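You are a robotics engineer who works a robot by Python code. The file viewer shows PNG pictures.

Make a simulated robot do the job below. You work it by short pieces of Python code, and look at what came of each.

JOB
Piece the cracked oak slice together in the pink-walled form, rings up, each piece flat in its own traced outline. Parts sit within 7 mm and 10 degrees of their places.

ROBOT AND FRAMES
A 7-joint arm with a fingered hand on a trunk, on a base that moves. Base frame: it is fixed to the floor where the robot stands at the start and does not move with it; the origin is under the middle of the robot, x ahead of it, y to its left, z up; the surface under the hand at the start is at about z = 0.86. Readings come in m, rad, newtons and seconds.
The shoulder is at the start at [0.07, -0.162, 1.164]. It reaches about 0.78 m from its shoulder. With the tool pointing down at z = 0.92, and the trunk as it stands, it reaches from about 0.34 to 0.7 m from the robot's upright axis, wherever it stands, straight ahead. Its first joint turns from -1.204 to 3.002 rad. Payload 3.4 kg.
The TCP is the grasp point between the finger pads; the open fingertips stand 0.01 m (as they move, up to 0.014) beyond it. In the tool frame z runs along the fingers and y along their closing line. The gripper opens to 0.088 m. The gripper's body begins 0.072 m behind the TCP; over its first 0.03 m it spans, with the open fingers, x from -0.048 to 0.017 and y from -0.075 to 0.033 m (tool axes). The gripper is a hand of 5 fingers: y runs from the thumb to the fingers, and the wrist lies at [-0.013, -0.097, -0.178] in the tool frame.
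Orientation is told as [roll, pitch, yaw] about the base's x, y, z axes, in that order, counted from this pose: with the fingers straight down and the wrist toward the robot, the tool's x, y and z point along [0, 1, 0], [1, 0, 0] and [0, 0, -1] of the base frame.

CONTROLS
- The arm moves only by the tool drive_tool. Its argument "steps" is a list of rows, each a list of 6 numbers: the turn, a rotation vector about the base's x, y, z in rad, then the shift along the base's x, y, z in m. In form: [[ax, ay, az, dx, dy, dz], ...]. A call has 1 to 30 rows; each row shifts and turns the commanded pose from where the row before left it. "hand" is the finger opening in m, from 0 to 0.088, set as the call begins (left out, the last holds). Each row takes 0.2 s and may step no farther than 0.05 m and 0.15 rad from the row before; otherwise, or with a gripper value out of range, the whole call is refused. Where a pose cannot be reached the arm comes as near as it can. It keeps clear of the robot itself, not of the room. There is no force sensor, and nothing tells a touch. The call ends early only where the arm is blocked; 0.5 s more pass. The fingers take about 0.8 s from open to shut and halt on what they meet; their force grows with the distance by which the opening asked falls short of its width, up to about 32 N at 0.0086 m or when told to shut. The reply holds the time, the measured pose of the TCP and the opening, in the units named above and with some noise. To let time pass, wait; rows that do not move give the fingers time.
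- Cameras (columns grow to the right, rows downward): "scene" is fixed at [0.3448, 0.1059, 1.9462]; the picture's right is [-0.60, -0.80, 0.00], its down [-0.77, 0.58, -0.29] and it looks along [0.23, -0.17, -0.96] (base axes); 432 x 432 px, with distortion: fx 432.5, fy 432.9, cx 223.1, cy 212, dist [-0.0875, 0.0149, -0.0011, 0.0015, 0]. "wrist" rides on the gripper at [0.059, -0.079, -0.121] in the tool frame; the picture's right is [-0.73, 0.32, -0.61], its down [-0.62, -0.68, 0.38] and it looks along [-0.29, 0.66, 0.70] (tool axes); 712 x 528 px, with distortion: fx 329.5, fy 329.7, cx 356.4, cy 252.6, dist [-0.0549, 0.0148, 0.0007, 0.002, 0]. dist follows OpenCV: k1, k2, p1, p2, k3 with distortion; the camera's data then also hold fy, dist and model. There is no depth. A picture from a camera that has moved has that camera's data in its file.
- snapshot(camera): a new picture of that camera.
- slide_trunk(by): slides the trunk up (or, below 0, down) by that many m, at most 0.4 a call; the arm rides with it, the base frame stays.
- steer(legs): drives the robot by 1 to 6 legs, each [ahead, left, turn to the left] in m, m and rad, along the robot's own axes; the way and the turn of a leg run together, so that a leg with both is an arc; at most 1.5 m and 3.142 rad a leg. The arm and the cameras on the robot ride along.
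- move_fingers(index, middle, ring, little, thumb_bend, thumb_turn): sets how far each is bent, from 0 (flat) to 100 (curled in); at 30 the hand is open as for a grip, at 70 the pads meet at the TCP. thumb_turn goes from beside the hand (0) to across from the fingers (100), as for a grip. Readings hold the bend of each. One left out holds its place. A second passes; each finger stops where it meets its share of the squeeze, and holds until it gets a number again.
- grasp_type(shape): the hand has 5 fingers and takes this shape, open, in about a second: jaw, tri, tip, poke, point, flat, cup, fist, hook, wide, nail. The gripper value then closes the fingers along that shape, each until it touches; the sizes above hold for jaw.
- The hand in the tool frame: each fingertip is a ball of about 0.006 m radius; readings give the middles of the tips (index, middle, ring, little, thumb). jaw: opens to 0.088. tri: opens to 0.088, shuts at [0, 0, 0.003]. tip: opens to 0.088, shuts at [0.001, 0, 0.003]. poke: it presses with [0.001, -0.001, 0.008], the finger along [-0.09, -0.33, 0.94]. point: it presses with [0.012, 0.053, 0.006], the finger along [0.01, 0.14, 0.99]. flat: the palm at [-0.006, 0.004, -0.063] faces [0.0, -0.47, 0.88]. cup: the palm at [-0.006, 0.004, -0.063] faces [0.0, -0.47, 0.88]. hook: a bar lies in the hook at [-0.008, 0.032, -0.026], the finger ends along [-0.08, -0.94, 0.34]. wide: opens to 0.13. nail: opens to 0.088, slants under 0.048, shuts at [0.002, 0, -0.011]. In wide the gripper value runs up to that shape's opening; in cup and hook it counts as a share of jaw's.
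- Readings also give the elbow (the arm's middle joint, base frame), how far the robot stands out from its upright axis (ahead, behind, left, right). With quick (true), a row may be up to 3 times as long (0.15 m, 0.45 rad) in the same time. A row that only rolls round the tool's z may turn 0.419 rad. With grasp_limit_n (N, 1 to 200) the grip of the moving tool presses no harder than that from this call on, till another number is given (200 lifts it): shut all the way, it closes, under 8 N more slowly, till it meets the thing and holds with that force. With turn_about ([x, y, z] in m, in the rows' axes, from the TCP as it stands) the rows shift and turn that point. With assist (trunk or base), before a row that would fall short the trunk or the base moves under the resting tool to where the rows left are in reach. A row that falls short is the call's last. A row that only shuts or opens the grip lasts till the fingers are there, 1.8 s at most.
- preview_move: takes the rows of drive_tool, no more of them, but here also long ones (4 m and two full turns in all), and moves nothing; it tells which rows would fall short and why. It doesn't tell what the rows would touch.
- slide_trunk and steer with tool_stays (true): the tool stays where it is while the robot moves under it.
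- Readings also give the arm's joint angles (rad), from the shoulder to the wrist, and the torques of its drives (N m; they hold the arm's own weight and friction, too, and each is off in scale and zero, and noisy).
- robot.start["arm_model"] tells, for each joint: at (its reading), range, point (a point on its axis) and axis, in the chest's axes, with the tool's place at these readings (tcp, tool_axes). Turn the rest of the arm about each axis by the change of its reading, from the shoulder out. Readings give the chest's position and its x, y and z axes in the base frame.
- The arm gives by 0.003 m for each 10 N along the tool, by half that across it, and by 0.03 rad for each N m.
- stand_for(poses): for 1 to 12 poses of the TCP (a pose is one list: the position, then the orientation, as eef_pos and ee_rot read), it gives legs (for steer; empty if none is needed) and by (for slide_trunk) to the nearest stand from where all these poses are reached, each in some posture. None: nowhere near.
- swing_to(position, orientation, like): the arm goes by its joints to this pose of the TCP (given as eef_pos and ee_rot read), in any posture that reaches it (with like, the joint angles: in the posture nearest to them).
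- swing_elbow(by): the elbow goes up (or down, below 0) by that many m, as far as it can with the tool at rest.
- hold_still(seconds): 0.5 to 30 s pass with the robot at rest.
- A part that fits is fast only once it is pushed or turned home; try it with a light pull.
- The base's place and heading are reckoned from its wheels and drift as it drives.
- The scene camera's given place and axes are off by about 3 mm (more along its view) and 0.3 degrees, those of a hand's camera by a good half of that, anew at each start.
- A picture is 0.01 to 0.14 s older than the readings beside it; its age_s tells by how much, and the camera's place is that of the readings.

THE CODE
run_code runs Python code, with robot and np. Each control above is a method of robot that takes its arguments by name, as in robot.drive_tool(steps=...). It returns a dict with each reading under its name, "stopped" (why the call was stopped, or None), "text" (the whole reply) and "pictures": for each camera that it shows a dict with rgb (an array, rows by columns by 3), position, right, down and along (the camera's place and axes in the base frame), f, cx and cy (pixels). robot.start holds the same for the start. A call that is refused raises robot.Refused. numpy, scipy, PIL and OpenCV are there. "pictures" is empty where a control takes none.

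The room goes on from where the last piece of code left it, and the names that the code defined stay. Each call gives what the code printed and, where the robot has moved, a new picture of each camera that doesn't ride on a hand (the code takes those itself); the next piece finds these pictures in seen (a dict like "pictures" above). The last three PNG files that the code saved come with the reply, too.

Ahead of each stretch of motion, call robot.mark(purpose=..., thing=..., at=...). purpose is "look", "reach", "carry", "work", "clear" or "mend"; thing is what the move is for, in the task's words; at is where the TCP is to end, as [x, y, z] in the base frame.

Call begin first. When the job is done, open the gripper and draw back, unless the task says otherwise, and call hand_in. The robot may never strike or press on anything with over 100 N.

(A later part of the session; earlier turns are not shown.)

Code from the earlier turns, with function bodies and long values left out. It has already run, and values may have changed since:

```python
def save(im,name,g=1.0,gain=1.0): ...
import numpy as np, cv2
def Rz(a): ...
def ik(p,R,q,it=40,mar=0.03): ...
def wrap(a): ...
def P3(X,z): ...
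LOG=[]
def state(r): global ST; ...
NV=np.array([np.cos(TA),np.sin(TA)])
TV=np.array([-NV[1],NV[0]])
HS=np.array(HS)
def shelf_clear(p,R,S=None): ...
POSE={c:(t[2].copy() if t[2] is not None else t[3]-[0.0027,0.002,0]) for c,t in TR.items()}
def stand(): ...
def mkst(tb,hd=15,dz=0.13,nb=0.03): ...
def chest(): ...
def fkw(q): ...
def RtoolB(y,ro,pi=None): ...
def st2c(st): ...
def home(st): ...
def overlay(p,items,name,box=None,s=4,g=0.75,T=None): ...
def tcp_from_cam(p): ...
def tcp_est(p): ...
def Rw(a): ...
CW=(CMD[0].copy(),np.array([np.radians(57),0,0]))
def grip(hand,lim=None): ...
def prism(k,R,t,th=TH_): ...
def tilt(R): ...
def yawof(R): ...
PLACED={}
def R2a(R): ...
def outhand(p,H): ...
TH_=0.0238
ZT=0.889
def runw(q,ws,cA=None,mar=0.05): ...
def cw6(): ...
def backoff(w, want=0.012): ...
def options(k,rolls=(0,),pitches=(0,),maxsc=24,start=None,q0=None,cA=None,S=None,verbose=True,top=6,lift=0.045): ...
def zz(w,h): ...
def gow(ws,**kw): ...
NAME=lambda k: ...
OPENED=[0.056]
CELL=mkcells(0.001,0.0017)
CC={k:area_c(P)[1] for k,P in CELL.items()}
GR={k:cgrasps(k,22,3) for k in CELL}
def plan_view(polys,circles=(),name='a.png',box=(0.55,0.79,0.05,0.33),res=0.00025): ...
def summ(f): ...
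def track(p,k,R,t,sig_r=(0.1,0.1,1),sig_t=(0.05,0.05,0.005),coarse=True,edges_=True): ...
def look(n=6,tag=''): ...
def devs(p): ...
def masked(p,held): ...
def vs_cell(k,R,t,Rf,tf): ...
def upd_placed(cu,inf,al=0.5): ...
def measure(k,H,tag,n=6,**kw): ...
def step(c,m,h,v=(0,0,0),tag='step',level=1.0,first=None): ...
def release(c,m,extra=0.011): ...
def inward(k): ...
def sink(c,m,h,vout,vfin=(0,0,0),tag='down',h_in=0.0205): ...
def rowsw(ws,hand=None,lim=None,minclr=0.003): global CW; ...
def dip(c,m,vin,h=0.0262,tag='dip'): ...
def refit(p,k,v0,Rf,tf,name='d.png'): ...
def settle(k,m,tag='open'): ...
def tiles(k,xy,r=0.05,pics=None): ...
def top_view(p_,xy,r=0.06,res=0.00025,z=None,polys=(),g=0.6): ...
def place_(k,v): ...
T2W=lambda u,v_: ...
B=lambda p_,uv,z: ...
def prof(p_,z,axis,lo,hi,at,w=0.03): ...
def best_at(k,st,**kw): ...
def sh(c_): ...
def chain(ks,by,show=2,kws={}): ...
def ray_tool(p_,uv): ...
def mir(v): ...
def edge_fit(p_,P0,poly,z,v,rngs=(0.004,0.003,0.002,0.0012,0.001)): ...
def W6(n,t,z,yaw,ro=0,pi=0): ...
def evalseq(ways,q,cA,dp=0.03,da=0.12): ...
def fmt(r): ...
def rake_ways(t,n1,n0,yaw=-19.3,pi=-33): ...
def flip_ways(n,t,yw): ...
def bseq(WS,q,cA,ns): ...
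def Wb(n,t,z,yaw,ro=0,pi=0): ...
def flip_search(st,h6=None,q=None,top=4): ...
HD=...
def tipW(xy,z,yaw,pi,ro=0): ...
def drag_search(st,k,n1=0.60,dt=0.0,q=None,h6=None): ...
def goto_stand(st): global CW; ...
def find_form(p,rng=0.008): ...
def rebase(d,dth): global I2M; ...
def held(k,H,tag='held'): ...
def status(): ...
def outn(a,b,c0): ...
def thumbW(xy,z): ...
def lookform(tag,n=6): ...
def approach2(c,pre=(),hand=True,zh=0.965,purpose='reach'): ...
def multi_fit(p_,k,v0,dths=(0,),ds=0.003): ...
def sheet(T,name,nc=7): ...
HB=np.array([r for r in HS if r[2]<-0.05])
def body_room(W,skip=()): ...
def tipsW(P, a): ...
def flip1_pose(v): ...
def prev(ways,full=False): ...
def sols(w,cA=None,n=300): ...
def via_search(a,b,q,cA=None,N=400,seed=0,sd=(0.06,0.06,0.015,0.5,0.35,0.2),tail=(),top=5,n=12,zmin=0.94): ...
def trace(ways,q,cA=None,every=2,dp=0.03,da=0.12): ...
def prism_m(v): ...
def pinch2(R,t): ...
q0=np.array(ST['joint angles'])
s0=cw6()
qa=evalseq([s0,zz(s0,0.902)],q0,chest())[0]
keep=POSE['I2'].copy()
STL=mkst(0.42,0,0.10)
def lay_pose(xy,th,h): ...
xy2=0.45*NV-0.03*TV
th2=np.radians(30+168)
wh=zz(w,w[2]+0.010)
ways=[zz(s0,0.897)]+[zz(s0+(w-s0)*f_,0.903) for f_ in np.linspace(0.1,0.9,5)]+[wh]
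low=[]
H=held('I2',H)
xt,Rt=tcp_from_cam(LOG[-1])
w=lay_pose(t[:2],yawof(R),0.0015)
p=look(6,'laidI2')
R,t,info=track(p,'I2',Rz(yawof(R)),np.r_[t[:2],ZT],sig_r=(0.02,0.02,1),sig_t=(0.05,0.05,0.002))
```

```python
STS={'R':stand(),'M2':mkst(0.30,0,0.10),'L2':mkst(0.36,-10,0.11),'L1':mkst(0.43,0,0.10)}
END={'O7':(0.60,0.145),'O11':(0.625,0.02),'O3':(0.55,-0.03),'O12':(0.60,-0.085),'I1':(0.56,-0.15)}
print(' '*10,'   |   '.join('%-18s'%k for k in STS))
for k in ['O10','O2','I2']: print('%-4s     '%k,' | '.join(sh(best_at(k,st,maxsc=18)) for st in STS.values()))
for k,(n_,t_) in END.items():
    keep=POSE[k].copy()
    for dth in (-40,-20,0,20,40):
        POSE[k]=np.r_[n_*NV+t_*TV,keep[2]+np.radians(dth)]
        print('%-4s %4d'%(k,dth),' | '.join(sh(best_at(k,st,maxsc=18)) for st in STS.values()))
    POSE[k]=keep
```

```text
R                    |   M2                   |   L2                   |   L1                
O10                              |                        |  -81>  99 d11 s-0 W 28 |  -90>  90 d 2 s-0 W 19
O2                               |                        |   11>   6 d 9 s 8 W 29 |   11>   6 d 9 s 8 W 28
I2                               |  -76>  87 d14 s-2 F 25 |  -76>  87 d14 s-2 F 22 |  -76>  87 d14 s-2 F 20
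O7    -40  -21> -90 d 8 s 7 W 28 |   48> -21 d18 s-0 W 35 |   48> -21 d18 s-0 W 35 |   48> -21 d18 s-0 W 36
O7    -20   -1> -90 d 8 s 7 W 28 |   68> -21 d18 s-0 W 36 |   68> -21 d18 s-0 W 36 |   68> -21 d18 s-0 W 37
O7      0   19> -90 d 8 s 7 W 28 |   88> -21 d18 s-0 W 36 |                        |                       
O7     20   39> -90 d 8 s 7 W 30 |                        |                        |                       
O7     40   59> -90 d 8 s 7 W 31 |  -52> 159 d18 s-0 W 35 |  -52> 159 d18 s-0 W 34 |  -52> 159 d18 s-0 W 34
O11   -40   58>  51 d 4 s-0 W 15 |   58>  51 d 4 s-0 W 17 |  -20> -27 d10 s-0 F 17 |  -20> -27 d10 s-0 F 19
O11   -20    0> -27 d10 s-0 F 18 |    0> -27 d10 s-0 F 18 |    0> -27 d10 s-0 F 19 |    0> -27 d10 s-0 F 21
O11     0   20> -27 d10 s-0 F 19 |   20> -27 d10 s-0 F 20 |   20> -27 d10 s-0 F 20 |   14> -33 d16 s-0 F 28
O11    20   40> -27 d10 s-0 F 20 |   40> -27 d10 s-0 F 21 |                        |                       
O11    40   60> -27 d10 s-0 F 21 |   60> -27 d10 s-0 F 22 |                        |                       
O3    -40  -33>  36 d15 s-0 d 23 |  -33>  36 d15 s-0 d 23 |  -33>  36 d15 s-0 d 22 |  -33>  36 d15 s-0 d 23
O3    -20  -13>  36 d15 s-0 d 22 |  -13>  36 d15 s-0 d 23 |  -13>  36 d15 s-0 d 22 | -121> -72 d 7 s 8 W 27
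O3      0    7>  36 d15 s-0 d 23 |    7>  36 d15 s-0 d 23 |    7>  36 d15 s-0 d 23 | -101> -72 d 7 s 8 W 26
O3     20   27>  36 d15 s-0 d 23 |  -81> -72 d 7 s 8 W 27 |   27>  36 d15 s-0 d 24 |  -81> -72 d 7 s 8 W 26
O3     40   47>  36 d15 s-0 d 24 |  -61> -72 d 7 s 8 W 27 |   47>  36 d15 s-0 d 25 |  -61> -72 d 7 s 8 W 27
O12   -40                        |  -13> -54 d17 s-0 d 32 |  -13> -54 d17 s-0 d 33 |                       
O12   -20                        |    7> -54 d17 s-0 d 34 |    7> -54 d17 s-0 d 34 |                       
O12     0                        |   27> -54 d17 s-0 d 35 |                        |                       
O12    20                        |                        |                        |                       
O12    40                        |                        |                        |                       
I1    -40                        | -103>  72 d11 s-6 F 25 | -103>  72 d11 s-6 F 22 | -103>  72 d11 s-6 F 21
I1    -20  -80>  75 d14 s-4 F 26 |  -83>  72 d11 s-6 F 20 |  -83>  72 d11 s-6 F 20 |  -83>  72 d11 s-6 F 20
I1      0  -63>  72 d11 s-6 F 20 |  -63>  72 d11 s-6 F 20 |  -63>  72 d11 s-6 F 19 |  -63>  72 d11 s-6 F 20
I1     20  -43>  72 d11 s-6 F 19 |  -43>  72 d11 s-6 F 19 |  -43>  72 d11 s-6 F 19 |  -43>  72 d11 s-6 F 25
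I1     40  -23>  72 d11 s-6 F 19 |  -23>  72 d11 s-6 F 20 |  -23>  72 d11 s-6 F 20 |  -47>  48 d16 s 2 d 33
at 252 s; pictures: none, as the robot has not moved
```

```python
keep=POSE['O12'].copy()
for n_,t_ in [(0.53,-0.10),(0.56,-0.06),(0.50,-0.12)]:
    for dth in (-70,-55,-40):
        POSE['O12']=np.r_[n_*NV+t_*TV,keep[2]+np.radians(dth)]
        print(n_,t_,dth,' | '.join(sh(best_at('O12',st,maxsc=18)) for st in STS.values()))
POSE['O12']=keep
def place_ok(k,st,rolls=(0,),pitches=(0,)):
    h,q=home(st); h6=np.r_[h,0] if len(h)==5 else h; cA=st2c(st); L=[]
    for g in GR[k]:
        if g['sc']>18: continue
        for ro in rolls:
            for pi in pitches: L.append((g,np.r_[g['mid'],0.915,np.radians([g['a'],ro,pi])]))
    W=np.array([w for g,w in L]); N=len(W); Wh=W.copy(); Wh[:,2]=0.95
    q2,e,cl,mm,tr,ez=bseq([np.tile(h6,(N,1)),backoff(Wh),W],q,cA,[24,3]); cl=shelf_clear(W[:,:3],RtoolB(*W[:,3:].T))
    return [(g['a'],round(np.degrees(w[4])),round(np.degrees(w[5]))) if len(rolls)*len(pitches)>1 else g['a'] for (g,w),e_,c_,z_ in zip(L,e,cl,ez) if e_<0.002 and c_>0.006 and z_>1.02]
for k in ['O12','O11','I1','I2','O3','O2','O7','O10']:
    for nm,st in STS.items(): print(k,nm,sorted(place_ok(k,st)))
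```

```text
0.53 -0.1 -70   62>  51 d10 s 2 W 24 |   62>  51 d10 s 2 W 29 |  -43> -54 d17 s-0 d 31 |  -43> -54 d17 s-0 d 32
0.53 -0.1 -55   77>  51 d10 s 2 W 28 |  -28> -54 d17 s-0 d 32 |  -28> -54 d17 s-0 d 31 |                       
0.53 -0.1 -40                        |  -13> -54 d17 s-0 d 32 |  -13> -54 d17 s-0 d 33 |                       
0.56 -0.06 -70   62>  51 d10 s 2 W 24 |   62>  51 d10 s 2 W 29 |  -43> -54 d17 s-0 d 30 |  -43> -54 d17 s-0 d 31
0.56 -0.06 -55   77>  51 d10 s 2 W 26 |  -28> -54 d17 s-0 d 31 |  -28> -54 d17 s-0 d 31 |  -28> -54 d17 s-0 d 33
0.56 -0.06 -40   92>  51 d10 s 2 W 29 |  -13> -54 d17 s-0 d 32 |  -13> -54 d17 s-0 d 32 |                       
0.5 -0.12 -70   62>  51 d10 s 2 W 24 |   62>  51 d10 s 2 W 30 |  -43> -54 d17 s-0 d 30 |                       
0.5 -0.12 -55   77>  51 d10 s 2 W 29 |  -28> -54 d17 s-0 d 32 |  -28> -54 d17 s-0 d 32 |                       
0.5 -0.12 -40                        |  -13> -54 d17 s-0 d 33 |  -13> -54 d17 s-0 d 34 |                       
O12 R [45, 48, 51, 54, 57, 60]
O12 M2 [-54, 45, 48, 51, 54, 57, 60]
O12 L2 [-54, 45, 48, 51, 54, 57, 60]
O12 L1 [-54, 45, 48, 51, 54, 57, 60]
O11 R [-33, -30, -27, -24, -21, 42, 45, 48, 51, 54, 57, 60, 63, 66]
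O11 M2 [-33, -30, -27, -24, -21, 42, 45, 48, 51, 54, 57, 60, 63, 66]
O11 L2 [-33, -30, -27, -24, -21, 42, 45, 48, 51, 54, 57, 60, 63, 66]
O11 L1 [-33, -30, -27, -24, -21, 42, 45, 48, 51, 54, 57, 60, 63, 66]
I1 R [-45, 48, 72, 75]
I1 M2 [-45, 48, 72, 75]
I1 L2 [-45, 48, 72, 75]
I1 L1 [-45, 48, 72, 75]
I2 R [0, 3, 6, 9, 12, 15, 18, 21, 24, 27, 84, 87, 90]
I2 M2 [-87, -84, 0, 3, 6, 9, 12, 15, 18, 21, 24, 27, 84, 87, 90]
I2 L2 [-93, -90, -87, -84, 0, 3, 6, 9, 12, 15, 18, 21, 24, 27, 84, 87, 90]
I2 L1 [-96, -93, -90, -87, -84, 0, 3, 6, 9, 12, 15, 18, 21, 24, 27, 84, 87, 90]
O3 R [-78, -75, -72, -69, -66, -63, 36, 39]
O3 M2 [-81, -78, -75, -72, -69, -66, -63, 36, 39]
O3 L2 [-81, -78, -75, -72, -69, -66, -63, 36, 39]
O3 L1 [-81, -78, -75, -72, -69, -66, -63, 36, 39]
O2 R [-6, -3, 0, 3, 6, 9]
O2 M2 [-6, -3, 0, 3, 6, 9]
O2 L2 [-6, -3, 0, 3, 6, 9]
O2 L1 [-6, -3, 0, 3, 6, 9]
O7 R [-90, -87, -21, 84, 87, 90, 93, 159]
O7 M2 [-21, 84, 87, 90, 93, 159]
O7 L2 [-87, -21, 84, 87, 90, 93, 159]
O7 L1 [-21, 84, 87, 90, 93, 159]
O10 R [-9, -6, -3, 0, 72, 75, 78, 81, 84, 87, 90, 93, 96, 99, 102]
O10 M2 [-9, -6, -3, 0, 72, 75, 78, 81, 84, 87, 90, 93, 96, 99, 102]
O10 L2 [-81, -78, -9, -6, -3, 0, 72, 75, 78, 81, 84, 87, 90, 93, 96, 99, 102]
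O10 L1 [-102, -99, -96, -93, -90, -87, -84, -81, -78, -9, -6, -3, 0, 72, 75, 78, 81, 84, 87, 90, 93, 96, 99, 102]
at 252 s; pictures: none, as the robot has not moved
```

```python
def tw(xy,z,yaw,pi): return tipW(np.asarray(xy),z,yaw,pi)[0]
NT=lambda n,t:n*NV+t*TV
DR={'O7':dict(y0=-5,y1=-5,pi=-33,path=[(0.615,0.145)]),
    'O11':dict(y0=-15,y1=-15,pi=-28,path=[(0.632,0.030)]),
    'O3':dict(y0=-19,y1=-19,pi=-28,path=[(0.615,-0.048)]),
    'O12':dict(y0=-15,y1=-70,pi=-34,path=[(0.70,-0.120),(0.62,-0.130),(0.54,-0.105)]),
    'I1':dict(y0=-42,y1=-42,pi=-32,path=[(0.615,-0.205)])}
def drag_ways(k,zp=0.893):
    d=DR[k]; a=POSE[k][:2]; P=np.array([a]+[NT(*x) for x in d['path']]); L=np.r_[0,np.cumsum(np.linalg.norm(np.diff(P,axis=0),axis=1))]; L/=L[-1]
    dy=np.array([np.cos(np.radians(d['y0'])),np.sin(np.radians(d['y0']))])
    pre=tw(a-dy*0.02,0.912,d['y0'],d['pi']); over=tw(a,0.902,d['y0'],d['pi'])
    ss=np.linspace(0,1,2 if len(P)==2 else 7); pull=[tw([np.interp(s_,L,P[:,0]),np.interp(s_,L,P[:,1])],zp,d['y0']+(d['y1']-d['y0'])*np.clip((s_-0.1)/0.9,0,1),d['pi']) for s_ in ss]
    return pre,over,pull,zz(pull[-1],pull[-1][2]+0.018)
s0=cw6(); q0=np.array(ST['joint angles']); up=zz(s0,0.93); qa=evalseq([s0,up],q0,chest())[0]
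pre,over,pull,lift=drag_ways('O7'); mid=tw(NT(0.60,0.12),0.935,-5,-33)
waysD,q,ok=via_search(up,mid,qa,sd=(0.04,0.04,0.01,0.3,0.3,0.2),zmin=0.93,tail=[pre,over]+pull,N=300)
q=evalseq([up]+waysD,qa,chest())[0]; last=mid
for k in DR:
    pre,over,pull,lift=drag_ways(k); W=[last,pre,over]+pull+[lift]; r=evalseq(W,q,chest(),dp=0.015); q=r[0]; last=lift
    print(k,fmt(r),q.round(2),'HD clr',[round(float(shelf_clear(w[:3],Rw(w[3:]),HD))*1e3) for w in (pre,over,pull[0],pull[1])],'room',round(body_room(np.array(pull),skip=(k,)).min()*1e3))
```

```text
ok [ 29.  55.   7. -10.  16.   8.] e0 c21 m0.33 tr4.4 L0.28 ez1.02 [-0.09  0.89 -0.43  2.   -0.45 -0.8   1.37]
ok [27. 13.  7. 10. -0.  3.] e2 c21 m0.34 tr4.7 L0.24 ez1.05 [ 0.06  1.03 -0.69  2.   -0.51 -0.89  1.6 ]
ok [ 39. -14.   7. -12. -12.   7.] e0 c21 m0.33 tr4.7 L0.25 ez1.03 [-0.06  0.93 -0.49  2.   -0.47 -0.82  1.44]
ok [-41.  26.   7.   8. -11.  14.] e0 c21 m0.20 tr4.6 L0.27 ez1.05 [ 0.09  1.05 -0.74  2.   -0.52 -0.9   1.64]
ok [-36. -15.   7.  -6.   3.  25.] e0 c21 m0.28 tr4.6 L0.27 ez1.04 [-0.03  0.97 -0.55  2.   -0.48 -0.84  1.49]
O7 e  0 c 21 m0.39 tr 2.1 ez1.02 [-0.08  0.93 -0.42  2.06 -0.4  -0.84  1.35] HD clr [21, 23, 31, 113] room 3
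O11 e  0 c 42 m0.47 tr 1.3 ez1.04 [-0.33  1.15 -0.19  2.02 -0.26 -0.82  1.54] HD clr [49, 42, 49, 99] room 4
O3 e  0 c 64 m0.36 tr 1.3 ez1.10 [-0.79  1.2   0.19  1.99 -0.36 -0.71  1.73] HD clr [68, 64, 70, 112] room 11
O12 e  0 c 19 m0.05 tr 4.2 ez0.93 [-0.27  0.28  0.27  2.09 -0.8  -1.36  1.16] HD clr [19, 22, 30, 44] room -11
I1 e  0 c 21 m0.09 tr 2.8 ez0.94 [-0.57  0.7   0.56  1.77 -0.14 -0.63  1.09] HD clr [21, 22, 30, 115] room 5
at 252 s; pictures: none, as the robot has not moved
```

```python
summ(ik); summ(fkw)
print(ST['elbow'],ST['joint angles'])
def elbow(q):
    c_,A_=chest(); R=Rw(cw6()[3:]); _,_,P=ik(np.zeros((1,3))+0.3,np.eye(3)[None],np.array(q,float)[None],0,0.0); return (P[0]@A_.T+c_)
try: print(elbow(q0).round(3))
except Exception as e: print(e)
```

```text
## ik np .array q float call2 .copy|self call0 ->q; QR None None sli2 0 tup2 [] mar + ->lo; QR None None sli2 1 tup2 [] mar - ->hi; range it call1 get_iter to L4 ->k; fk q call1 unpack_sequence ->x, Rx; ->P, A; np .concatenate p, x - 0.25 Rot .from_matrix R, Rx .transpose|self 0 2 1 call3 @ call1 .as_rotvec|self call0 * lis2 1 call2 ->e; np .concatenate np .cross A, x None None sli2 None tup2 [] P - call2 0.25 A * lis2 2 call2 .transpose|self 0 2 1 call3 ->J; np .ones_like q call1 ->m; range 2 call1 get_iter to L3 ->r; J, m None None sli2 None None None sli2 tup3 [] * ->Jm; np .einsum 'nji,nj->ni' Jm np .linalg .solve|self Jm Jm .transpose|self 0 2 1 call3 @ 0.0002 np .eye 6 call1 * + e (Ellipsis, None) [] call2 (Ellipsis, 0) [] call3 ->dq; m, q lo 1e-06 + <= dq 0 < & q, hi 1e-06 - >= dq 0 > & | unary_invert * ->m; to L2 end_for ; dq np .maximum 1 np .abs dq call1 .max|self 1 call1 0.35 / call2 None None sli2 None tup2 [] /= ->dq; np .clip q dq + lo, hi call3 ->q; to L1 end_for ; fk q call1 unpack_sequence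 ->x, Rx; ->P, A; np .concatenate p, x - 0.25 Rot .from_matrix R, Rx .transpose|self 0 2 1 call3 @ call1 .as_rotvec|self call0 * lis2 1 call2 ->e; q np .linalg .norm|self e 1 ('axis',) call2 P tup3 return_value
## fkw chest call0 unpack_sequence ->c, A; fk q call1 unpack_sequence ->x, R; ->P, _; x, A .T @ c + A, R @ P, A .T @ c + tup3 return_value
[0.2429, -0.2776, 1.235] [-0.546, 1.693, -0.415, 1.524, -0.042, 0.827, 1.796]
[[ 0.172  0.089  1.225]
 [ 0.178  0.022  1.225]
 [ 0.193 -0.069  1.235]
 [ 0.243 -0.281  1.234]
 [ 0.296 -0.312  1.17 ]
 [ 0.399 -0.319  1.026]
 [ 0.414 -0.282  0.989]]
at 252 s; pictures: none, as the robot has not moved
```

```python
HB0=HB.copy(); HB=np.array([r for r in HS if r[2]<-0.065 or (r[2]<-0.05 and r[1]>-0.04)])
def series(order,q,last,verbose=True):
    keep={k:POSE[k].copy() for k in DR}; worst=9
    for k in order:
        pre,over,pull,lift=drag_ways(k); W=[last,pre,over]+pull+[lift]; r=evalseq(W,q,chest(),dp=0.015); q=r[0]; last=lift; worst=min(worst,r[5])
        if verbose: print(k,fmt(r),q.round(2),'elbow n,t,z',np.round([fkw(q[None])[2][0,3,:2]@NV,fkw(q[None])[2][0,3,:2]@TV,fkw(q[None])[2][0,3,2]],2),'room',round(body_room(np.array(pull),skip=(k,)).min()*1e3))
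        POSE[k][:2]=NT(*DR[k]['path'][-1])
    POSE.update(keep); return q,last
def via2(a,b,q,tail,N=400,sd=(0.05,0.05,0.01,0.3,0.3,0.2),zmin=0.93,ezw=1.13,n=12,seed=0,top=4,cA=None,wl=8):
    rng=np.random.default_rng(seed); cA=cA or chest()
    V=(a+b)/2+rng.normal(size=(N,6))*sd; V[0]=(a+b)/2; V[:,2]=np.maximum(V[:,2],min(zmin,max(a[2],b[2]))); Cc=2*V-(a+b)/2
    seq=[(1-s_)**2*a+2*s_*(1-s_)*Cc+s_**2*b for s_ in np.arange(1,2*n+1)/(2*n)]; prevw=b
    for w in tail:
        m_=max(1,int(np.ceil(max(np.linalg.norm((w-prevw)[:3])/0.03,np.abs(w-prevw)[3:].max()/0.12)))); seq+=[np.tile(prevw+(w-prevw)*(i+1)/m_,(N,1)) for i in range(m_)]; prevw=w
    q2,e,cl,mm,tr,ez=runw(np.tile(q,(N,1)),seq,cA); L=sum(np.linalg.norm((seq[i+1]-seq[i])*[1,1,1,.15,.15,.15],axis=1) for i in range(2*n-1))
    ok=(e<0.002)&(cl>0.008)&(ez>1.02); o=np.argsort(np.where(ok,tr+wl*L-6*np.minimum(mm,0.2)+60*np.maximum(0,ezw-ez),99+e*1e3))
    for i in o[:top]: print('ok' if ok[i] else 'BAD',((V[i]-(a+b)/2)*[1e3,1e3,1e3,57.3,57.3,57.3]).round(),'e%.0f c%.0f m%.2f tr%.1f L%.2f ez%.2f'%(e[i]*1e3,cl[i]*1e3,mm[i],tr[i],L[i],ez[i]),q2[i].round(2))
    i=o[0]; return [(1-s_)**2*a+2*s_*(1-s_)*Cc[i]+s_**2*b for s_ in np.arange(1,11)/10],q2[i],ok[i]
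for order in (['O7','O11','O3','O12','I1'],['I1','O3','O12','O11','O7'],['O3','O12','I1','O11','O7']):
    k=order[0]; pre,over,pull,lift=drag_ways(k); mid=pre.copy(); mid[:2]-=NV*0.09; mid[2]+=0.015
    print(order); ws,q,ok=via2(up,mid,qa,[pre,over]+pull,N=300,top=2); q=evalseq([up]+ws,qa,chest())[0]; series(order,q,mid)
```

```text
['O7', 'O11', 'O3', 'O12', 'I1']
ok [-40. -24.  11. -11. -17.   4.] e0 c21 m0.22 tr5.7 L0.30 ez1.14 [ 1.04  1.16 -1.95  2.   -0.53 -1.15  2.13]
ok [-10. -52.  11.  -3.  -8.   6.] e0 c21 m0.33 tr5.0 L0.29 ez1.11 [ 0.75  1.18 -1.59  2.   -0.54 -1.09  2.  ]
O7 e  0 c 21 m0.24 tr 1.6 ez1.15 [ 1.15  1.18 -2.03  2.06 -0.49 -1.17  2.12] elbow n,t,z [ 0.39 -0.12  1.16] room 21
O11 e  0 c 42 m0.28 tr 1.1 ez1.16 [ 1.18  1.42 -2.03  2.02 -0.4  -0.99  2.14] elbow n,t,z [ 0.34 -0.17  1.19] room 34
O3 e  0 c 64 m0.46 tr 0.9 ez1.19 [ 1.14  1.59 -2.04  1.99 -0.52 -0.9   2.27] elbow n,t,z [ 0.3 -0.2  1.2] room 34
O12 e 14 c 19 m0.05 tr 6.4 ez0.93 [-0.27  0.28  0.27  2.09 -0.8  -1.36  1.16] elbow n,t,z [ 0.15 -0.02  0.93] room 17
I1 e  0 c 21 m0.09 tr 2.8 ez0.94 [-0.57  0.7   0.56  1.77 -0.14 -0.63  1.09] elbow n,t,z [ 0.16 -0.15  1.02] room 24
['I1', 'O3', 'O12', 'O11', 'O7']
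ok [ 16. -18.  10.  -2. -14.  12.] e0 c21 m0.39 tr4.8 L0.32 ez1.15 [ 0.66  1.58 -1.71  1.72 -0.45 -1.02  2.57]
ok [ 49. -18.  10. -12. -12.   7.] e0 c21 m0.39 tr4.9 L0.32 ez1.15 [ 0.56  1.58 -1.61  1.72 -0.45 -1.02  2.58]
I1 e  0 c 21 m0.39 tr 1.7 ez1.15 [ 0.76  1.63 -1.77  1.77 -0.43 -1.    2.52] elbow n,t,z [ 0.29 -0.2   1.21] room 26
O3 e  0 c 64 m0.42 tr 1.1 ez1.18 [ 0.79  1.58 -1.7   1.99 -0.52 -0.9   2.28] elbow n,t,z [ 0.3  -0.19  1.21] room 34
O12 e 12 c 19 m0.05 tr 6.0 ez0.93 [-0.27  0.28  0.27  2.09 -0.8  -1.36  1.16] elbow n,t,z [ 0.15 -0.02  0.93] room 17
O11 e  0 c 42 m0.09 tr 2.0 ez0.94 [-0.35  0.77  0.14  2.02 -0.03 -0.75  0.91] elbow n,t,z [ 0.21 -0.14  1.01] room 34
O7 e  0 c 21 m0.45 tr 1.9 ez0.96 [-0.2   0.6  -0.07  2.06 -0.19 -0.72  0.82] elbow n,t,z [ 0.21 -0.09  0.97] room 21
['O3', 'O12', 'I1', 'O11', 'O7']
ok [ 16. -18.   9.  -2. -14.  12.] e0 c64 m0.31 tr4.1 L0.21 ez1.17 [ 0.58  1.54 -1.53  1.94 -0.57 -0.91  2.32]
ok [ 49. -18.   9. -12. -12.   7.] e0 c64 m0.32 tr4.2 L0.22 ez1.17 [ 0.5   1.54 -1.44  1.94 -0.57 -0.91  2.32]
O3 e  0 c 64 m0.36 tr 1.1 ez1.17 [ 0.7   1.58 -1.61  1.99 -0.52 -0.9   2.28] elbow n,t,z [ 0.3  -0.19  1.21] room 34
O12 e 13 c 19 m0.05 tr 5.9 ez0.93 [-0.27  0.28  0.27  2.09 -0.8  -1.36  1.16] elbow n,t,z [ 0.15 -0.02  0.93] room 17
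I1 e  0 c 21 m0.09 tr 2.8 ez0.94 [-0.57  0.7   0.56  1.77 -0.14 -0.63  1.09] elbow n,t,z [ 0.16 -0.15  1.02] room 24
O11 e  0 c 42 m0.49 tr 1.7 ez1.00 [-0.36  0.81  0.11  2.02 -0.06 -0.75  0.98] elbow n,t,z [ 0.21 -0.15  1.02] room 34
O7 e  0 c 21 m0.45 tr 2.0 ez0.97 [-0.19  0.64 -0.11  2.06 -0.22 -0.73  0.89] elbow n,t,z [ 0.22 -0.09  0.98] room 21
at 252 s; pictures: none, as the robot has not moved
```

```python
def drag_ways(k,zp=0.893):
    d=DR[k]; a=POSE[k][:2]; P=np.array([a]+[NT(*x) for x in d['path']]); L=np.r_[0,np.cumsum(np.linalg.norm(np.diff(P,axis=0),axis=1))]; L/=L[-1]
    dy=np.array([np.cos(np.radians(d['y0'])),np.sin(np.radians(d['y0']))])
    pre=tw(a-dy*0.02,0.912,d['y0'],d['pi']); over=tw(a,0.902,d['y0'],d['pi'])
    ss=np.linspace(0,1,2 if len(P)==2 and d['y0']==d['y1'] else 7)
    pull=[tw([np.interp(s_,L,P[:,0]),np.interp(s_,L,P[:,1])],zp,d['y0']+(d['y1']-d['y0'])*s_,d['pi']+(d.get('pi1',d['pi'])-d['pi'])*s_) for s_ in ss]
    return pre,over,pull,zz(pull[-1],pull[-1][2]+0.018)
DR['O7']['path']=[(0.605,0.155)]; DR['O11']['path']=[(0.635,0.068)]; DR['O3']['path']=[(0.622,-0.018)]
qx=np.array([1.14,1.59,-2.04,1.99,-0.52,-0.9,2.27]); lastx=drag_ways('O3')[3]
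for y0,pi in [(-15,-34),(-5,-36),(0,-38),(5,-40)]:
    for y1 in (-45,-52,-60):
        for pi1 in (pi,-26):
            DR['O12']=dict(y0=y0,y1=y1,pi=pi,pi1=pi1,path=[(0.68,-0.103),(0.62,-0.10),(0.555,-0.08)]); pre,over,pull,lift=drag_ways('O12')
            r=evalseq([lastx,pre,over]+pull+[lift],qx,chest(),dp=0.015); print(y0,pi,y1,pi1,fmt(r),r[0].round(2),round(body_room(np.array(pull),skip=('O12','O3')).min()*1e3))
keep=POSE['O12'].copy()
for dth in (-50,-45,-40,-35):
    POSE['O12']=np.r_[NT(0.555,-0.08),keep[2]+np.radians(dth)]; print(dth,sh(best_at('O12',STS['R'],maxsc=18)))
POSE['O12']=keep
```

```text
-15 -34 -45 -34 e  9 c 19 m0.05 tr 5.6 ez1.08 [-0.63  1.05 -0.07  2.17 -0.52 -1.36  1.82] 19
-15 -34 -45 -26 e 14 c 19 m0.05 tr 3.8 ez1.16 [ 0.58  1.57 -1.51  2.2  -0.19 -1.36  2.28] 29
-15 -34 -52 -34 e 13 c 19 m0.05 tr 6.0 ez1.01 [-0.5   0.75  0.05  2.16 -0.57 -1.36  1.52] 19
-15 -34 -52 -26 e 51 c 19 m0.05 tr 6.8 ez1.00 [-0.47  0.67  0.19  2.21 -0.36 -1.36  1.3 ] 29
-15 -34 -60 -34 e  8 c 19 m0.05 tr 6.2 ez0.96 [-0.35  0.46  0.14  2.12 -0.68 -1.36  1.28] 19
-15 -34 -60 -26 e 51 c 19 m0.05 tr 7.3 ez0.94 [-0.27  0.31  0.31  2.18 -0.52 -1.36  0.97] 29
-5 -36 -45 -36 e 19 c 21 m0.05 tr 6.5 ez1.07 [-0.62  1.03 -0.09  2.15 -0.58 -1.36  1.83] 11
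-5 -36 -45 -26 e 19 c 21 m0.05 tr 6.8 ez1.10 [-0.69  1.17  0.02  2.22 -0.27 -1.36  1.83] 23
-5 -36 -52 -36 e 19 c 21 m0.05 tr 6.8 ez1.01 [-0.5   0.75  0.02  2.14 -0.62 -1.36  1.56] 13
-5 -36 -52 -26 e 19 c 21 m0.05 tr 7.4 ez1.00 [-0.47  0.67  0.19  2.21 -0.36 -1.36  1.3 ] 23
-5 -36 -60 -36 e 19 c 21 m0.05 tr 7.1 ez0.96 [-0.36  0.48  0.11  2.11 -0.73 -1.36  1.33] 13
-5 -36 -60 -26 e 19 c 21 m0.05 tr 7.8 ez0.94 [-0.28  0.33  0.3   2.18 -0.52 -1.36  1.  ] 23
0 -38 -45 -38 e 38 c 21 m0.05 tr 6.7 ez1.07 [-0.6   1.01 -0.11  2.13 -0.63 -1.36  1.84] 5
0 -38 -45 -26 e 38 c 21 m0.05 tr 7.2 ez1.11 [-0.69  1.17  0.02  2.22 -0.27 -1.36  1.83] 17
0 -38 -52 -38 e 38 c 21 m0.05 tr 7.0 ez1.01 [-0.5   0.75 -0.01  2.12 -0.68 -1.36  1.59] 5
0 -38 -52 -26 e 38 c 21 m0.05 tr 7.8 ez1.00 [-0.47  0.67  0.19  2.21 -0.36 -1.36  1.3 ] 17
0 -38 -60 -38 e 38 c 21 m0.05 tr 7.3 ez0.96 [-0.36  0.5   0.08  2.09 -0.78 -1.36  1.38] 6
0 -38 -60 -26 e 38 c 21 m0.05 tr 8.2 ez0.94 [-0.28  0.33  0.3   2.18 -0.52 -1.36  1.  ] 17
5 -40 -45 -40 e 63 c 22 m0.05 tr 6.9 ez1.06 [-0.59  0.99 -0.13  2.11 -0.69 -1.36  1.86] -1
5 -40 -45 -26 e 63 c 22 m0.05 tr 7.4 ez1.11 [-0.69  1.17  0.02  2.22 -0.27 -1.36  1.83] 10
5 -40 -52 -40 e 63 c 22 m0.05 tr 7.2 ez1.01 [-0.49  0.75 -0.04  2.1  -0.73 -1.36  1.63] -1
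5 -40 -52 -26 e 63 c 22 m0.05 tr 8.0 ez1.00 [-0.47  0.67  0.19  2.21 -0.36 -1.36  1.3 ] 10
5 -40 -60 -40 e 63 c 22 m0.05 tr 7.5 ez0.96 [-0.37  0.51  0.05  2.07 -0.82 -1.36  1.42] -2
5 -40 -60 -26 e 63 c 22 m0.05 tr 8.4 ez0.94 [-0.28  0.33  0.3   2.18 -0.52 -1.36  1.  ] 10
-50   82>  51 d10 s 2 W 29
-45   81>  45 d16 s-0 W 33
-40                       
-35
at 252 s; pictures: none, as the robot has not moved
```

```python
DR['O3']['path']=[(0.632,-0.02)]; DR['O12']=dict(y0=-19,y1=-35,pi=-34,pi1=-31,path=[(0.68,-0.103),(0.61,-0.10),(0.55,-0.065)])
order=['O7','O11','O3','O12','I1']; pre,over,pull,lift=drag_ways('O7'); mid=pre.copy(); mid[:2]-=NV*0.09; mid[2]+=0.015
waysD,q,ok=via2(up,mid,qa,[pre,over]+pull,N=500,top=3,ezw=1.15); q=evalseq([up]+waysD,qa,chest())[0]; series(order,q,mid)
keep={k:POSE[k].copy() for k in DR}
for k in DR: POSE[k]=np.r_[NT(*DR[k]['path'][-1]),POSE[k][2]+np.radians(DR[k]['y1']-DR[k]['y0'])]
for k in order: print('%-4s'%k,' | '.join(sh(best_at(k,st,maxsc=18)) for st in STS.values()))
polys=[(place_(k,POSE[k]),(200,0,0)) for k in POSE if k not in PLACED]+[(place_(k,keep[k]),(150,150,150)) for k in DR]+[(np.array([keep[k][:2]]+[NT(*x) for x in DR[k]['path']]+[NT(*x) for x in DR[k]['path'][::-1]]),(0,0,255)) for k in DR]
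plan_view(polys,name='a.png',box=(0.35,0.82,-0.5,0.08),res=0.0006)
POSE.update(keep)
```

```text
ok [-69. -32.  11.  11.  -5.  10.] e0 c21 m0.16 tr6.0 L0.30 ez1.15 [ 1.21  1.09 -2.19  2.03 -0.51 -1.26  2.21]
ok [-40. -24.  11. -11. -17.   4.] e0 c21 m0.21 tr5.7 L0.30 ez1.14 [ 1.03  1.14 -1.95  2.03 -0.53 -1.21  2.11]
ok [-16. -32.  11.  -3.  -7.   3.] e0 c21 m0.12 tr6.4 L0.27 ez1.16 [ 1.32  1.05 -2.33  2.03 -0.49 -1.29  2.28]
O7 e  0 c 21 m0.15 tr 1.6 ez1.16 [ 1.28  1.12 -2.22  2.09 -0.48 -1.26  2.18] elbow n,t,z [ 0.4  -0.1   1.16] room 21
O11 e  0 c 42 m0.19 tr 1.2 ez1.17 [ 1.36  1.29 -2.22  2.04 -0.33 -1.11  2.16] elbow n,t,z [ 0.37 -0.14  1.19] room 34
O3 e  0 c 64 m0.31 tr 1.0 ez1.19 [ 1.36  1.49 -2.23  1.98 -0.43 -0.95  2.23] elbow n,t,z [ 0.33 -0.18  1.2 ] room 34
O12 e  9 c 20 m0.05 tr 3.6 ez1.17 [ 0.36  1.56 -1.42  2.2  -0.45 -1.36  2.33] elbow n,t,z [ 0.3  -0.19  1.2 ] room 18
I1 e  1 c 21 m0.05 tr 2.5 ez1.14 [ 0.31  1.63 -1.35  1.77 -0.42 -1.02  2.56] elbow n,t,z [ 0.3  -0.2   1.22] room 26
O7     19> -90 d 8 s 7 W 28 |                        |                        |                       
O11    20> -27 d10 s-0 F 18 |   20> -27 d10 s-0 F 19 |   20> -27 d10 s-0 F 20 |   20> -27 d10 s-0 F 21
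O3      7>  36 d15 s-0 d 22 |    7>  36 d15 s-0 d 24 |    7>  36 d15 s-0 d 24 |  -92> -63 d16 s-0 W 30
O12                         |   11> -54 d17 s-0 d 34 |   11> -54 d17 s-0 d 34 |                       
I1    -63>  72 d11 s-6 F 19 |  -63>  72 d11 s-6 F 20 |                        |
at 252 s; pictures: a.png
```

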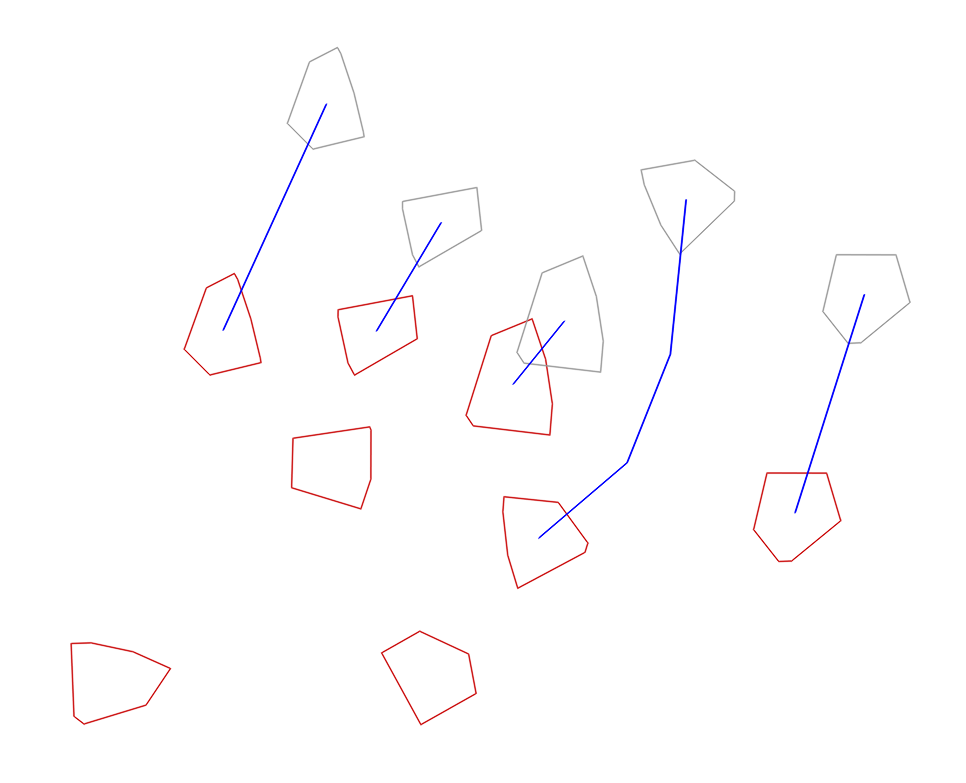

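```python
up=zz(cw6(),0.93); gow([up],v0=0.01,v_end=0.012)
robot.mark(purpose='reach',thing=NAME('O7'),at=[float(x) for x in drag_ways('O7')[2][0][:3]])
r=state(robot.move_fingers(index=40,middle=40,ring=100,little=100,thumb_bend=0,thumb_turn=0)); print(r['stopped'],r['time'],r['bend'],r['fingertips'],r['eef_pos'],r.get('shape'))
p=look(4,'dragshape'); save(p['rgb'],'a.png',g=0.7)
```

```text
rows 4 stopped None t 253.4 pos [ 0.4245 -0.176   0.933 ] dev mm [-0.2 -2.1  3. ] rot dev [-0.007  0.003 -0.002] gap 0.0701 q [-0.38  1.88 -0.65  1.62  0.16  0.85  1.7 ]
None 254.6 [34.0, 89.0, 98.0, 99.0, 27.0, 94.0] [[0.0047, 0.0463, 0.0029], [-0.0083, -0.0011, -0.0336], [-0.0206, -0.0071, -0.0513], [-0.0316, -0.0085, -0.0544], [0.0034, -0.0589, -0.0021]] [0.4245, -0.1762, 0.9326] fingers
at 255 s; pictures: scene, a.png
```

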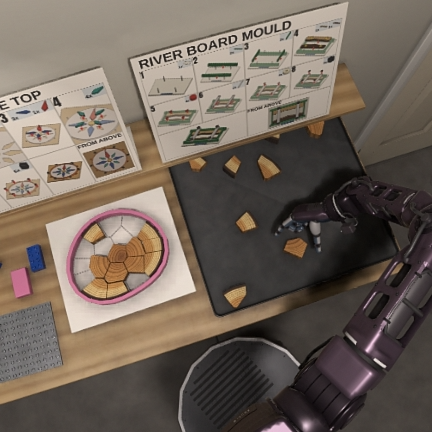

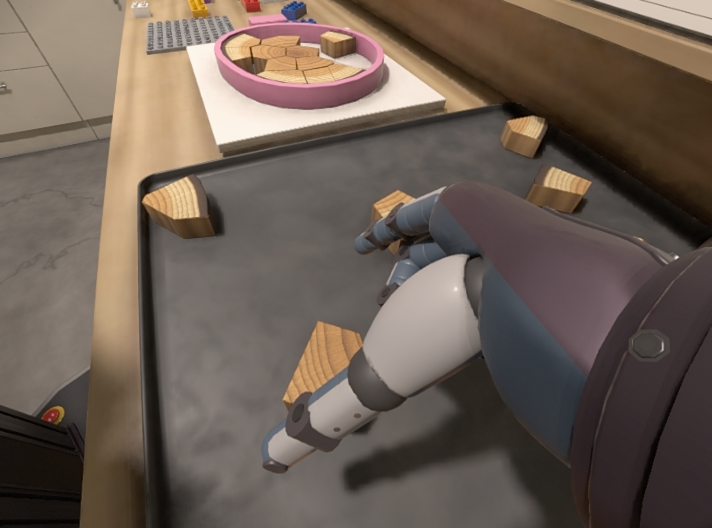

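```python
r=robot.snapshot(camera='wrist'); print({k:v for k,v in r.items() if k not in('pictures',)}); save(r['pictures']['wrist']['rgb'].astype(np.float32),'a.png',g=0.7)
```

```text
{'stopped': None, 'text': 'taken', 'taken': ''}
at 255 s; pictures: a.png
```

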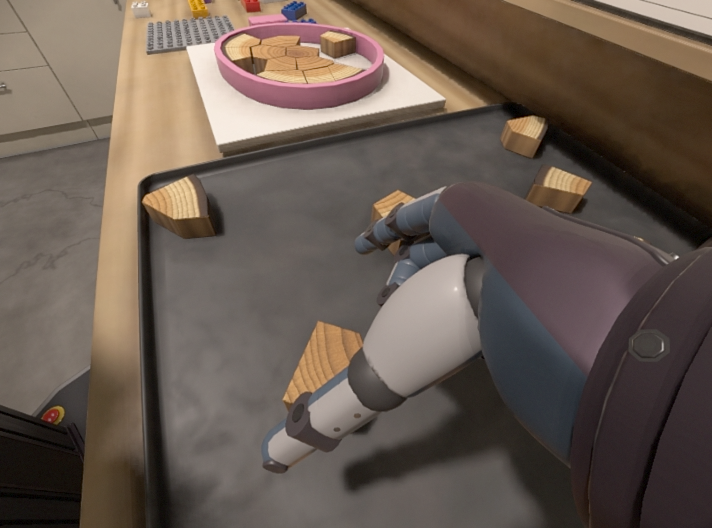

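```python
for w in waysD: print(w[:3].round(3),np.degrees(w[3:]).round(),'thumb z %.3f'%(w[:3]+Rw(w[3:])@[0.003,-0.059,-0.002])[2])
r=gow(waysD[:3],lim=200,v_end=0.015); print(r['bend'],r['fingertips'])
```

```text
[ 0.419 -0.176  0.932] [29. 31.  3.] thumb z 0.938
[ 0.42  -0.176  0.933] [28. 26.  2.] thumb z 0.938
[ 0.425 -0.173  0.933] [27. 22.  1.] thumb z 0.936
[ 0.437 -0.167  0.932] [25. 17. -2.] thumb z 0.933
[ 0.453 -0.159  0.93 ] [22. 13. -5.] thumb z 0.928
[ 0.476 -0.148  0.927] [19. 10. -9.] thumb z 0.921
[ 0.503 -0.135  0.924] [ 14.   7. -14.] thumb z 0.912
[ 0.537 -0.119  0.92 ] [  9.   4. -19.] thumb z 0.902
[ 0.575 -0.1    0.915] [  2.   2. -26.] thumb z 0.891
[ 0.62  -0.079  0.909] [ -5.   0. -33.] thumb z 0.878
rows 5 stopped None t 256.2 pos [ 0.425  -0.1763  0.934 ] dev mm [-0.3 -3.7  1.5] rot dev [-0.001  0.003 -0.005] gap 0.1066 q [-0.14  1.97 -0.88  1.87  0.27  0.52  1.44]
[40.0, 52.0, 100.0, 100.0, 10.0, 35.0] [[0.0044, 0.0396, 0.0025], [-0.0087, 0.0292, -0.0029], [-0.0203, -0.0085, -0.0521], [-0.0314, -0.0068, -0.056], [0.0733, -0.0529, -0.0364]]
at 256 s; pictures: scene
```

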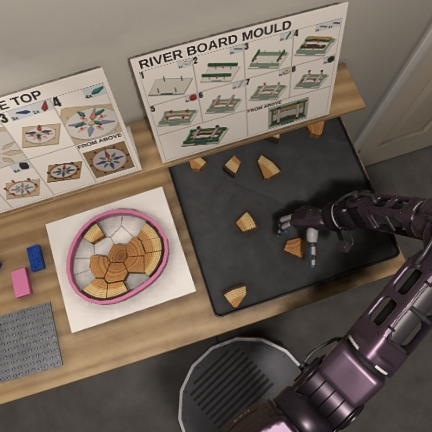

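```python
r=gow(waysD[3:7],v_end=0.015); print(r['bend'],r['fingertips']); p=look(4,'dragshape2'); save(p['rgb'],'a.png',g=0.7)
```

```text
rows 6 stopped None t 257.9 pos [ 0.5032 -0.1367  0.9264] dev mm [-0.1 -2.   2.3] rot dev [ 0.006  0.003 -0.006] gap 0.1242 q [ 1.14  1.73 -1.81  2.1   0.26 -0.17  1.27]
[40.0, 40.0, 100.0, 100.0, 0.0, 1.0] [[0.0044, 0.0396, 0.0025], [-0.0093, 0.0394, 0.0024], [-0.0203, -0.0085, -0.0521], [-0.0314, -0.0068, -0.056], [0.0898, -0.0391, -0.0752]]
at 258 s; pictures: scene, a.png
```

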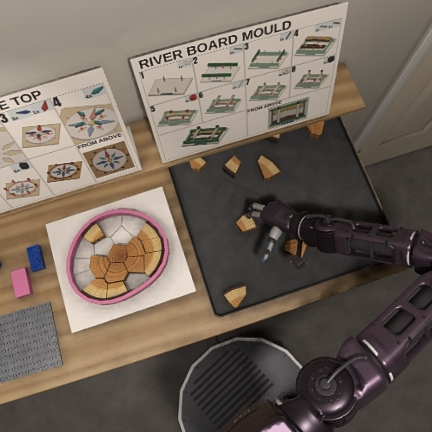

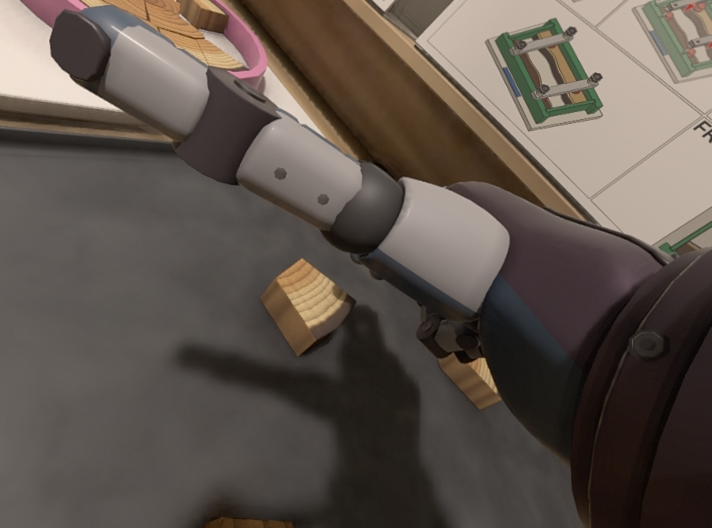

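```python
TIPO=np.array([-0.0025,0.0395,0.0025])
HD=np.array([r for r in HS if not(abs(r[0])<1e-6 and r[1]<-0.03 and r[2]>-0.07)]+[[-0.009,0.0395,0.003,0.008],[0.0044,0.0395,0.003,0.008],[-0.009,0.043,-0.025,0.011],[0.0044,0.043,-0.025,0.011],[0.09,-0.039,-0.075,0.009],[0.06,-0.037,-0.08,0.012],[0.035,-0.035,-0.085,0.016]])
HB=np.r_[HB,HD[-3:]]
pre,over,pull,lift=drag_ways('O7'); ws=waysD[7:]+[pre]
print([round(float(shelf_clear(w[:3],Rw(w[3:]),HD))*1e3) for w in ws+[over]+pull],body_room(np.array(ws+[over]+pull),skip=('O7',)).round(3))
gow(ws,v_end=0.008,vmax=0.035)
def see2(k,tag,name='a.png'):
    p=look(8,tag+k); u_,fr,e=multi_fit(p,k,POSE[k],ds=0.002); print(k,'seen',u_[:3].round(4),((u_[:3]-POSE[k])*[1e3,1e3,57.3]).round(1),'fit %.2f %.2f'%(fr,e),devs(p))
    xt,Rt=tcp_from_cam(p); tip=xt+Rt@TIPO; print(' tips',tip.round(4),'vs piece mm',((tip-np.r_[u_[:2],ZT])*1e3).round(1),np.array(ST['fingertips'])[:2].tolist())
    overlay(p,prism(k,Rz(u_[2]),np.r_[u_[:2],ZT]),name,box=(230,190,450,400),s=4,g=0.55); return p,u_[:3],fr
p,u_,fr=see2('O7','dpre'); save(p['rgb'],'b.png',g=0.6)
```

```text
[117, 93, 68, 23, 25, 33, 121] [0.079 0.075 0.057 0.04  0.032 0.023 0.019]
rows 9 stopped None t 260.9 pos [ 0.7029 -0.1102  0.8939] dev mm [-0.8 -1.9  1.3] rot dev [ 0.007  0.003 -0.   ] gap 0.1242 q [ 1.28  1.07 -2.04  1.61 -0.42 -0.8   2.23]
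O7 seen [ 0.7547 -0.1146  1.8973] [-3.1  1.  -0.3] fit 0.77 0.18 [-0.6 -0.5  1.7]
 tips [ 0.7373 -0.1145  0.9136] vs piece mm [-17.4   0.1  24.6] [[0.0044, 0.0396, 0.0025], [-0.0093, 0.0394, 0.0024]]
at 261 s; pictures: scene, a.png, b.png
```

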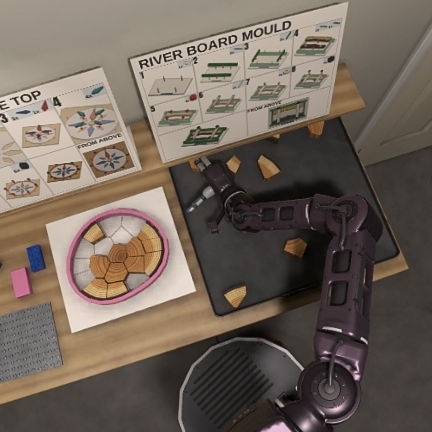

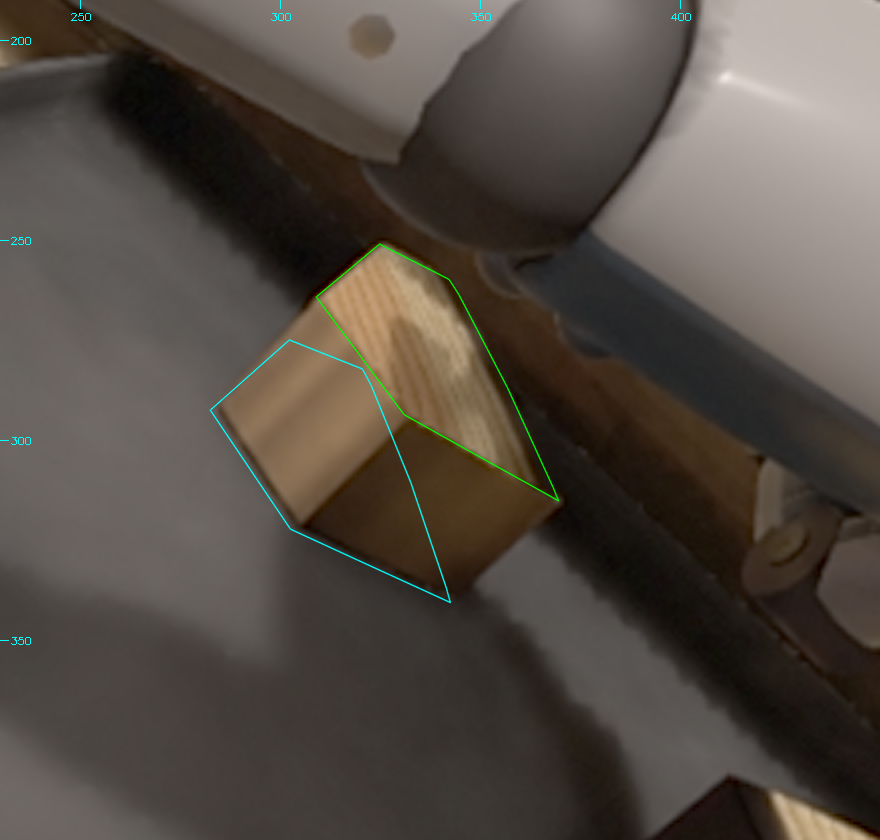

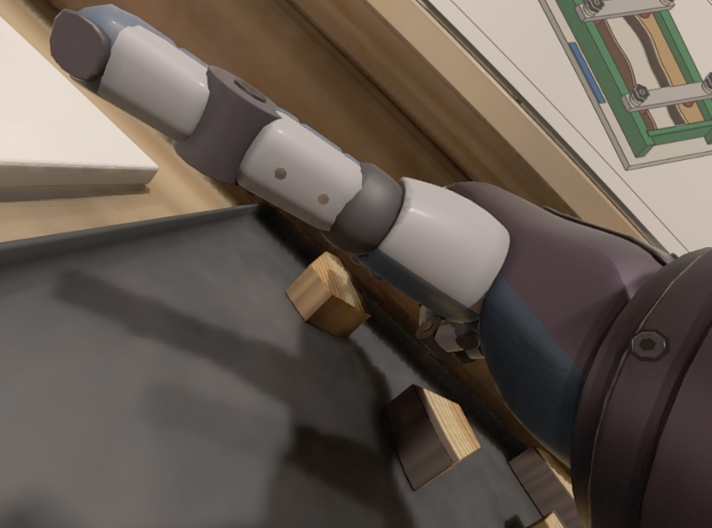

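```python
def drag_plan(k,p,ztop=0.8883,press=0.0025,rear=0.004):
    xt,Rt=tcp_est(p); off=xt-CW[0]; keep=POSE[k].copy(); POSE[k][:2]+=NV*rear
    pre,over,pull,lift=drag_ways(k,zp=ztop+0.0063-press); POSE[k]=keep
    f=lambda w:w-np.r_[off,0,0,0]
    print(' off',(off*1e3).round(1)); return f(over),[f(w) for w in pull],f(lift)
over,pull,lift=drag_plan('O7',p)
robot.mark(purpose='work',thing=NAME('O7'),at=[float(x) for x in pull[-1][:3]])
d_=(pull[-1]-pull[0]); d_/=np.linalg.norm(d_[:3])
gow([over,pull[0],pull[0]+d_*0.015],v0=0.008,v_end=0.005,acc=0.004,blend=0.001,vmax=0.012)
print(ST['fingertips'][:2],ST['bend'],ST['joint torques'])
p=look(6,'dtestO7'); xt,Rt=tcp_from_cam(p); tip=xt+Rt@TIPO; print('tips',tip.round(4),devs(p))
v1=POSE['O7']+np.r_[d_[:2]*0.015,0]
overlay(p,prism('O7',Rz(v1[2]),np.r_[v1[:2],0.8883])[:1]+[(P3(place_('O7',POSE['O7']),0.8883),(255,0,0))],'a.png',box=(270,190,450,370),s=5,g=0.55)
```

```text
off [-0.7 -1.2  1.5]
rows 6 stopped None t 262.6 pos [ 0.7138 -0.1046  0.8754] dev mm [-0.7 -0.6  4.2] rot dev [ 0.004 -0.003 -0.003] gap 0.1248 q [ 1.22  1.   -2.    1.51 -0.46 -0.78  2.28]
[[0.004, 0.0376, 0.0051], [-0.0098, 0.0399, 0.0036]] [40.0, 39.0, 100.0, 100.0, 0.0, 1.0] [7.38, 2.9, 2.86, 0.6, 0.18, 0.1, 0.05]
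tips [ 0.7497 -0.1126  0.8942] [ 1.1 -2.9  3.5]
at 263 s; pictures: scene, a.png
```

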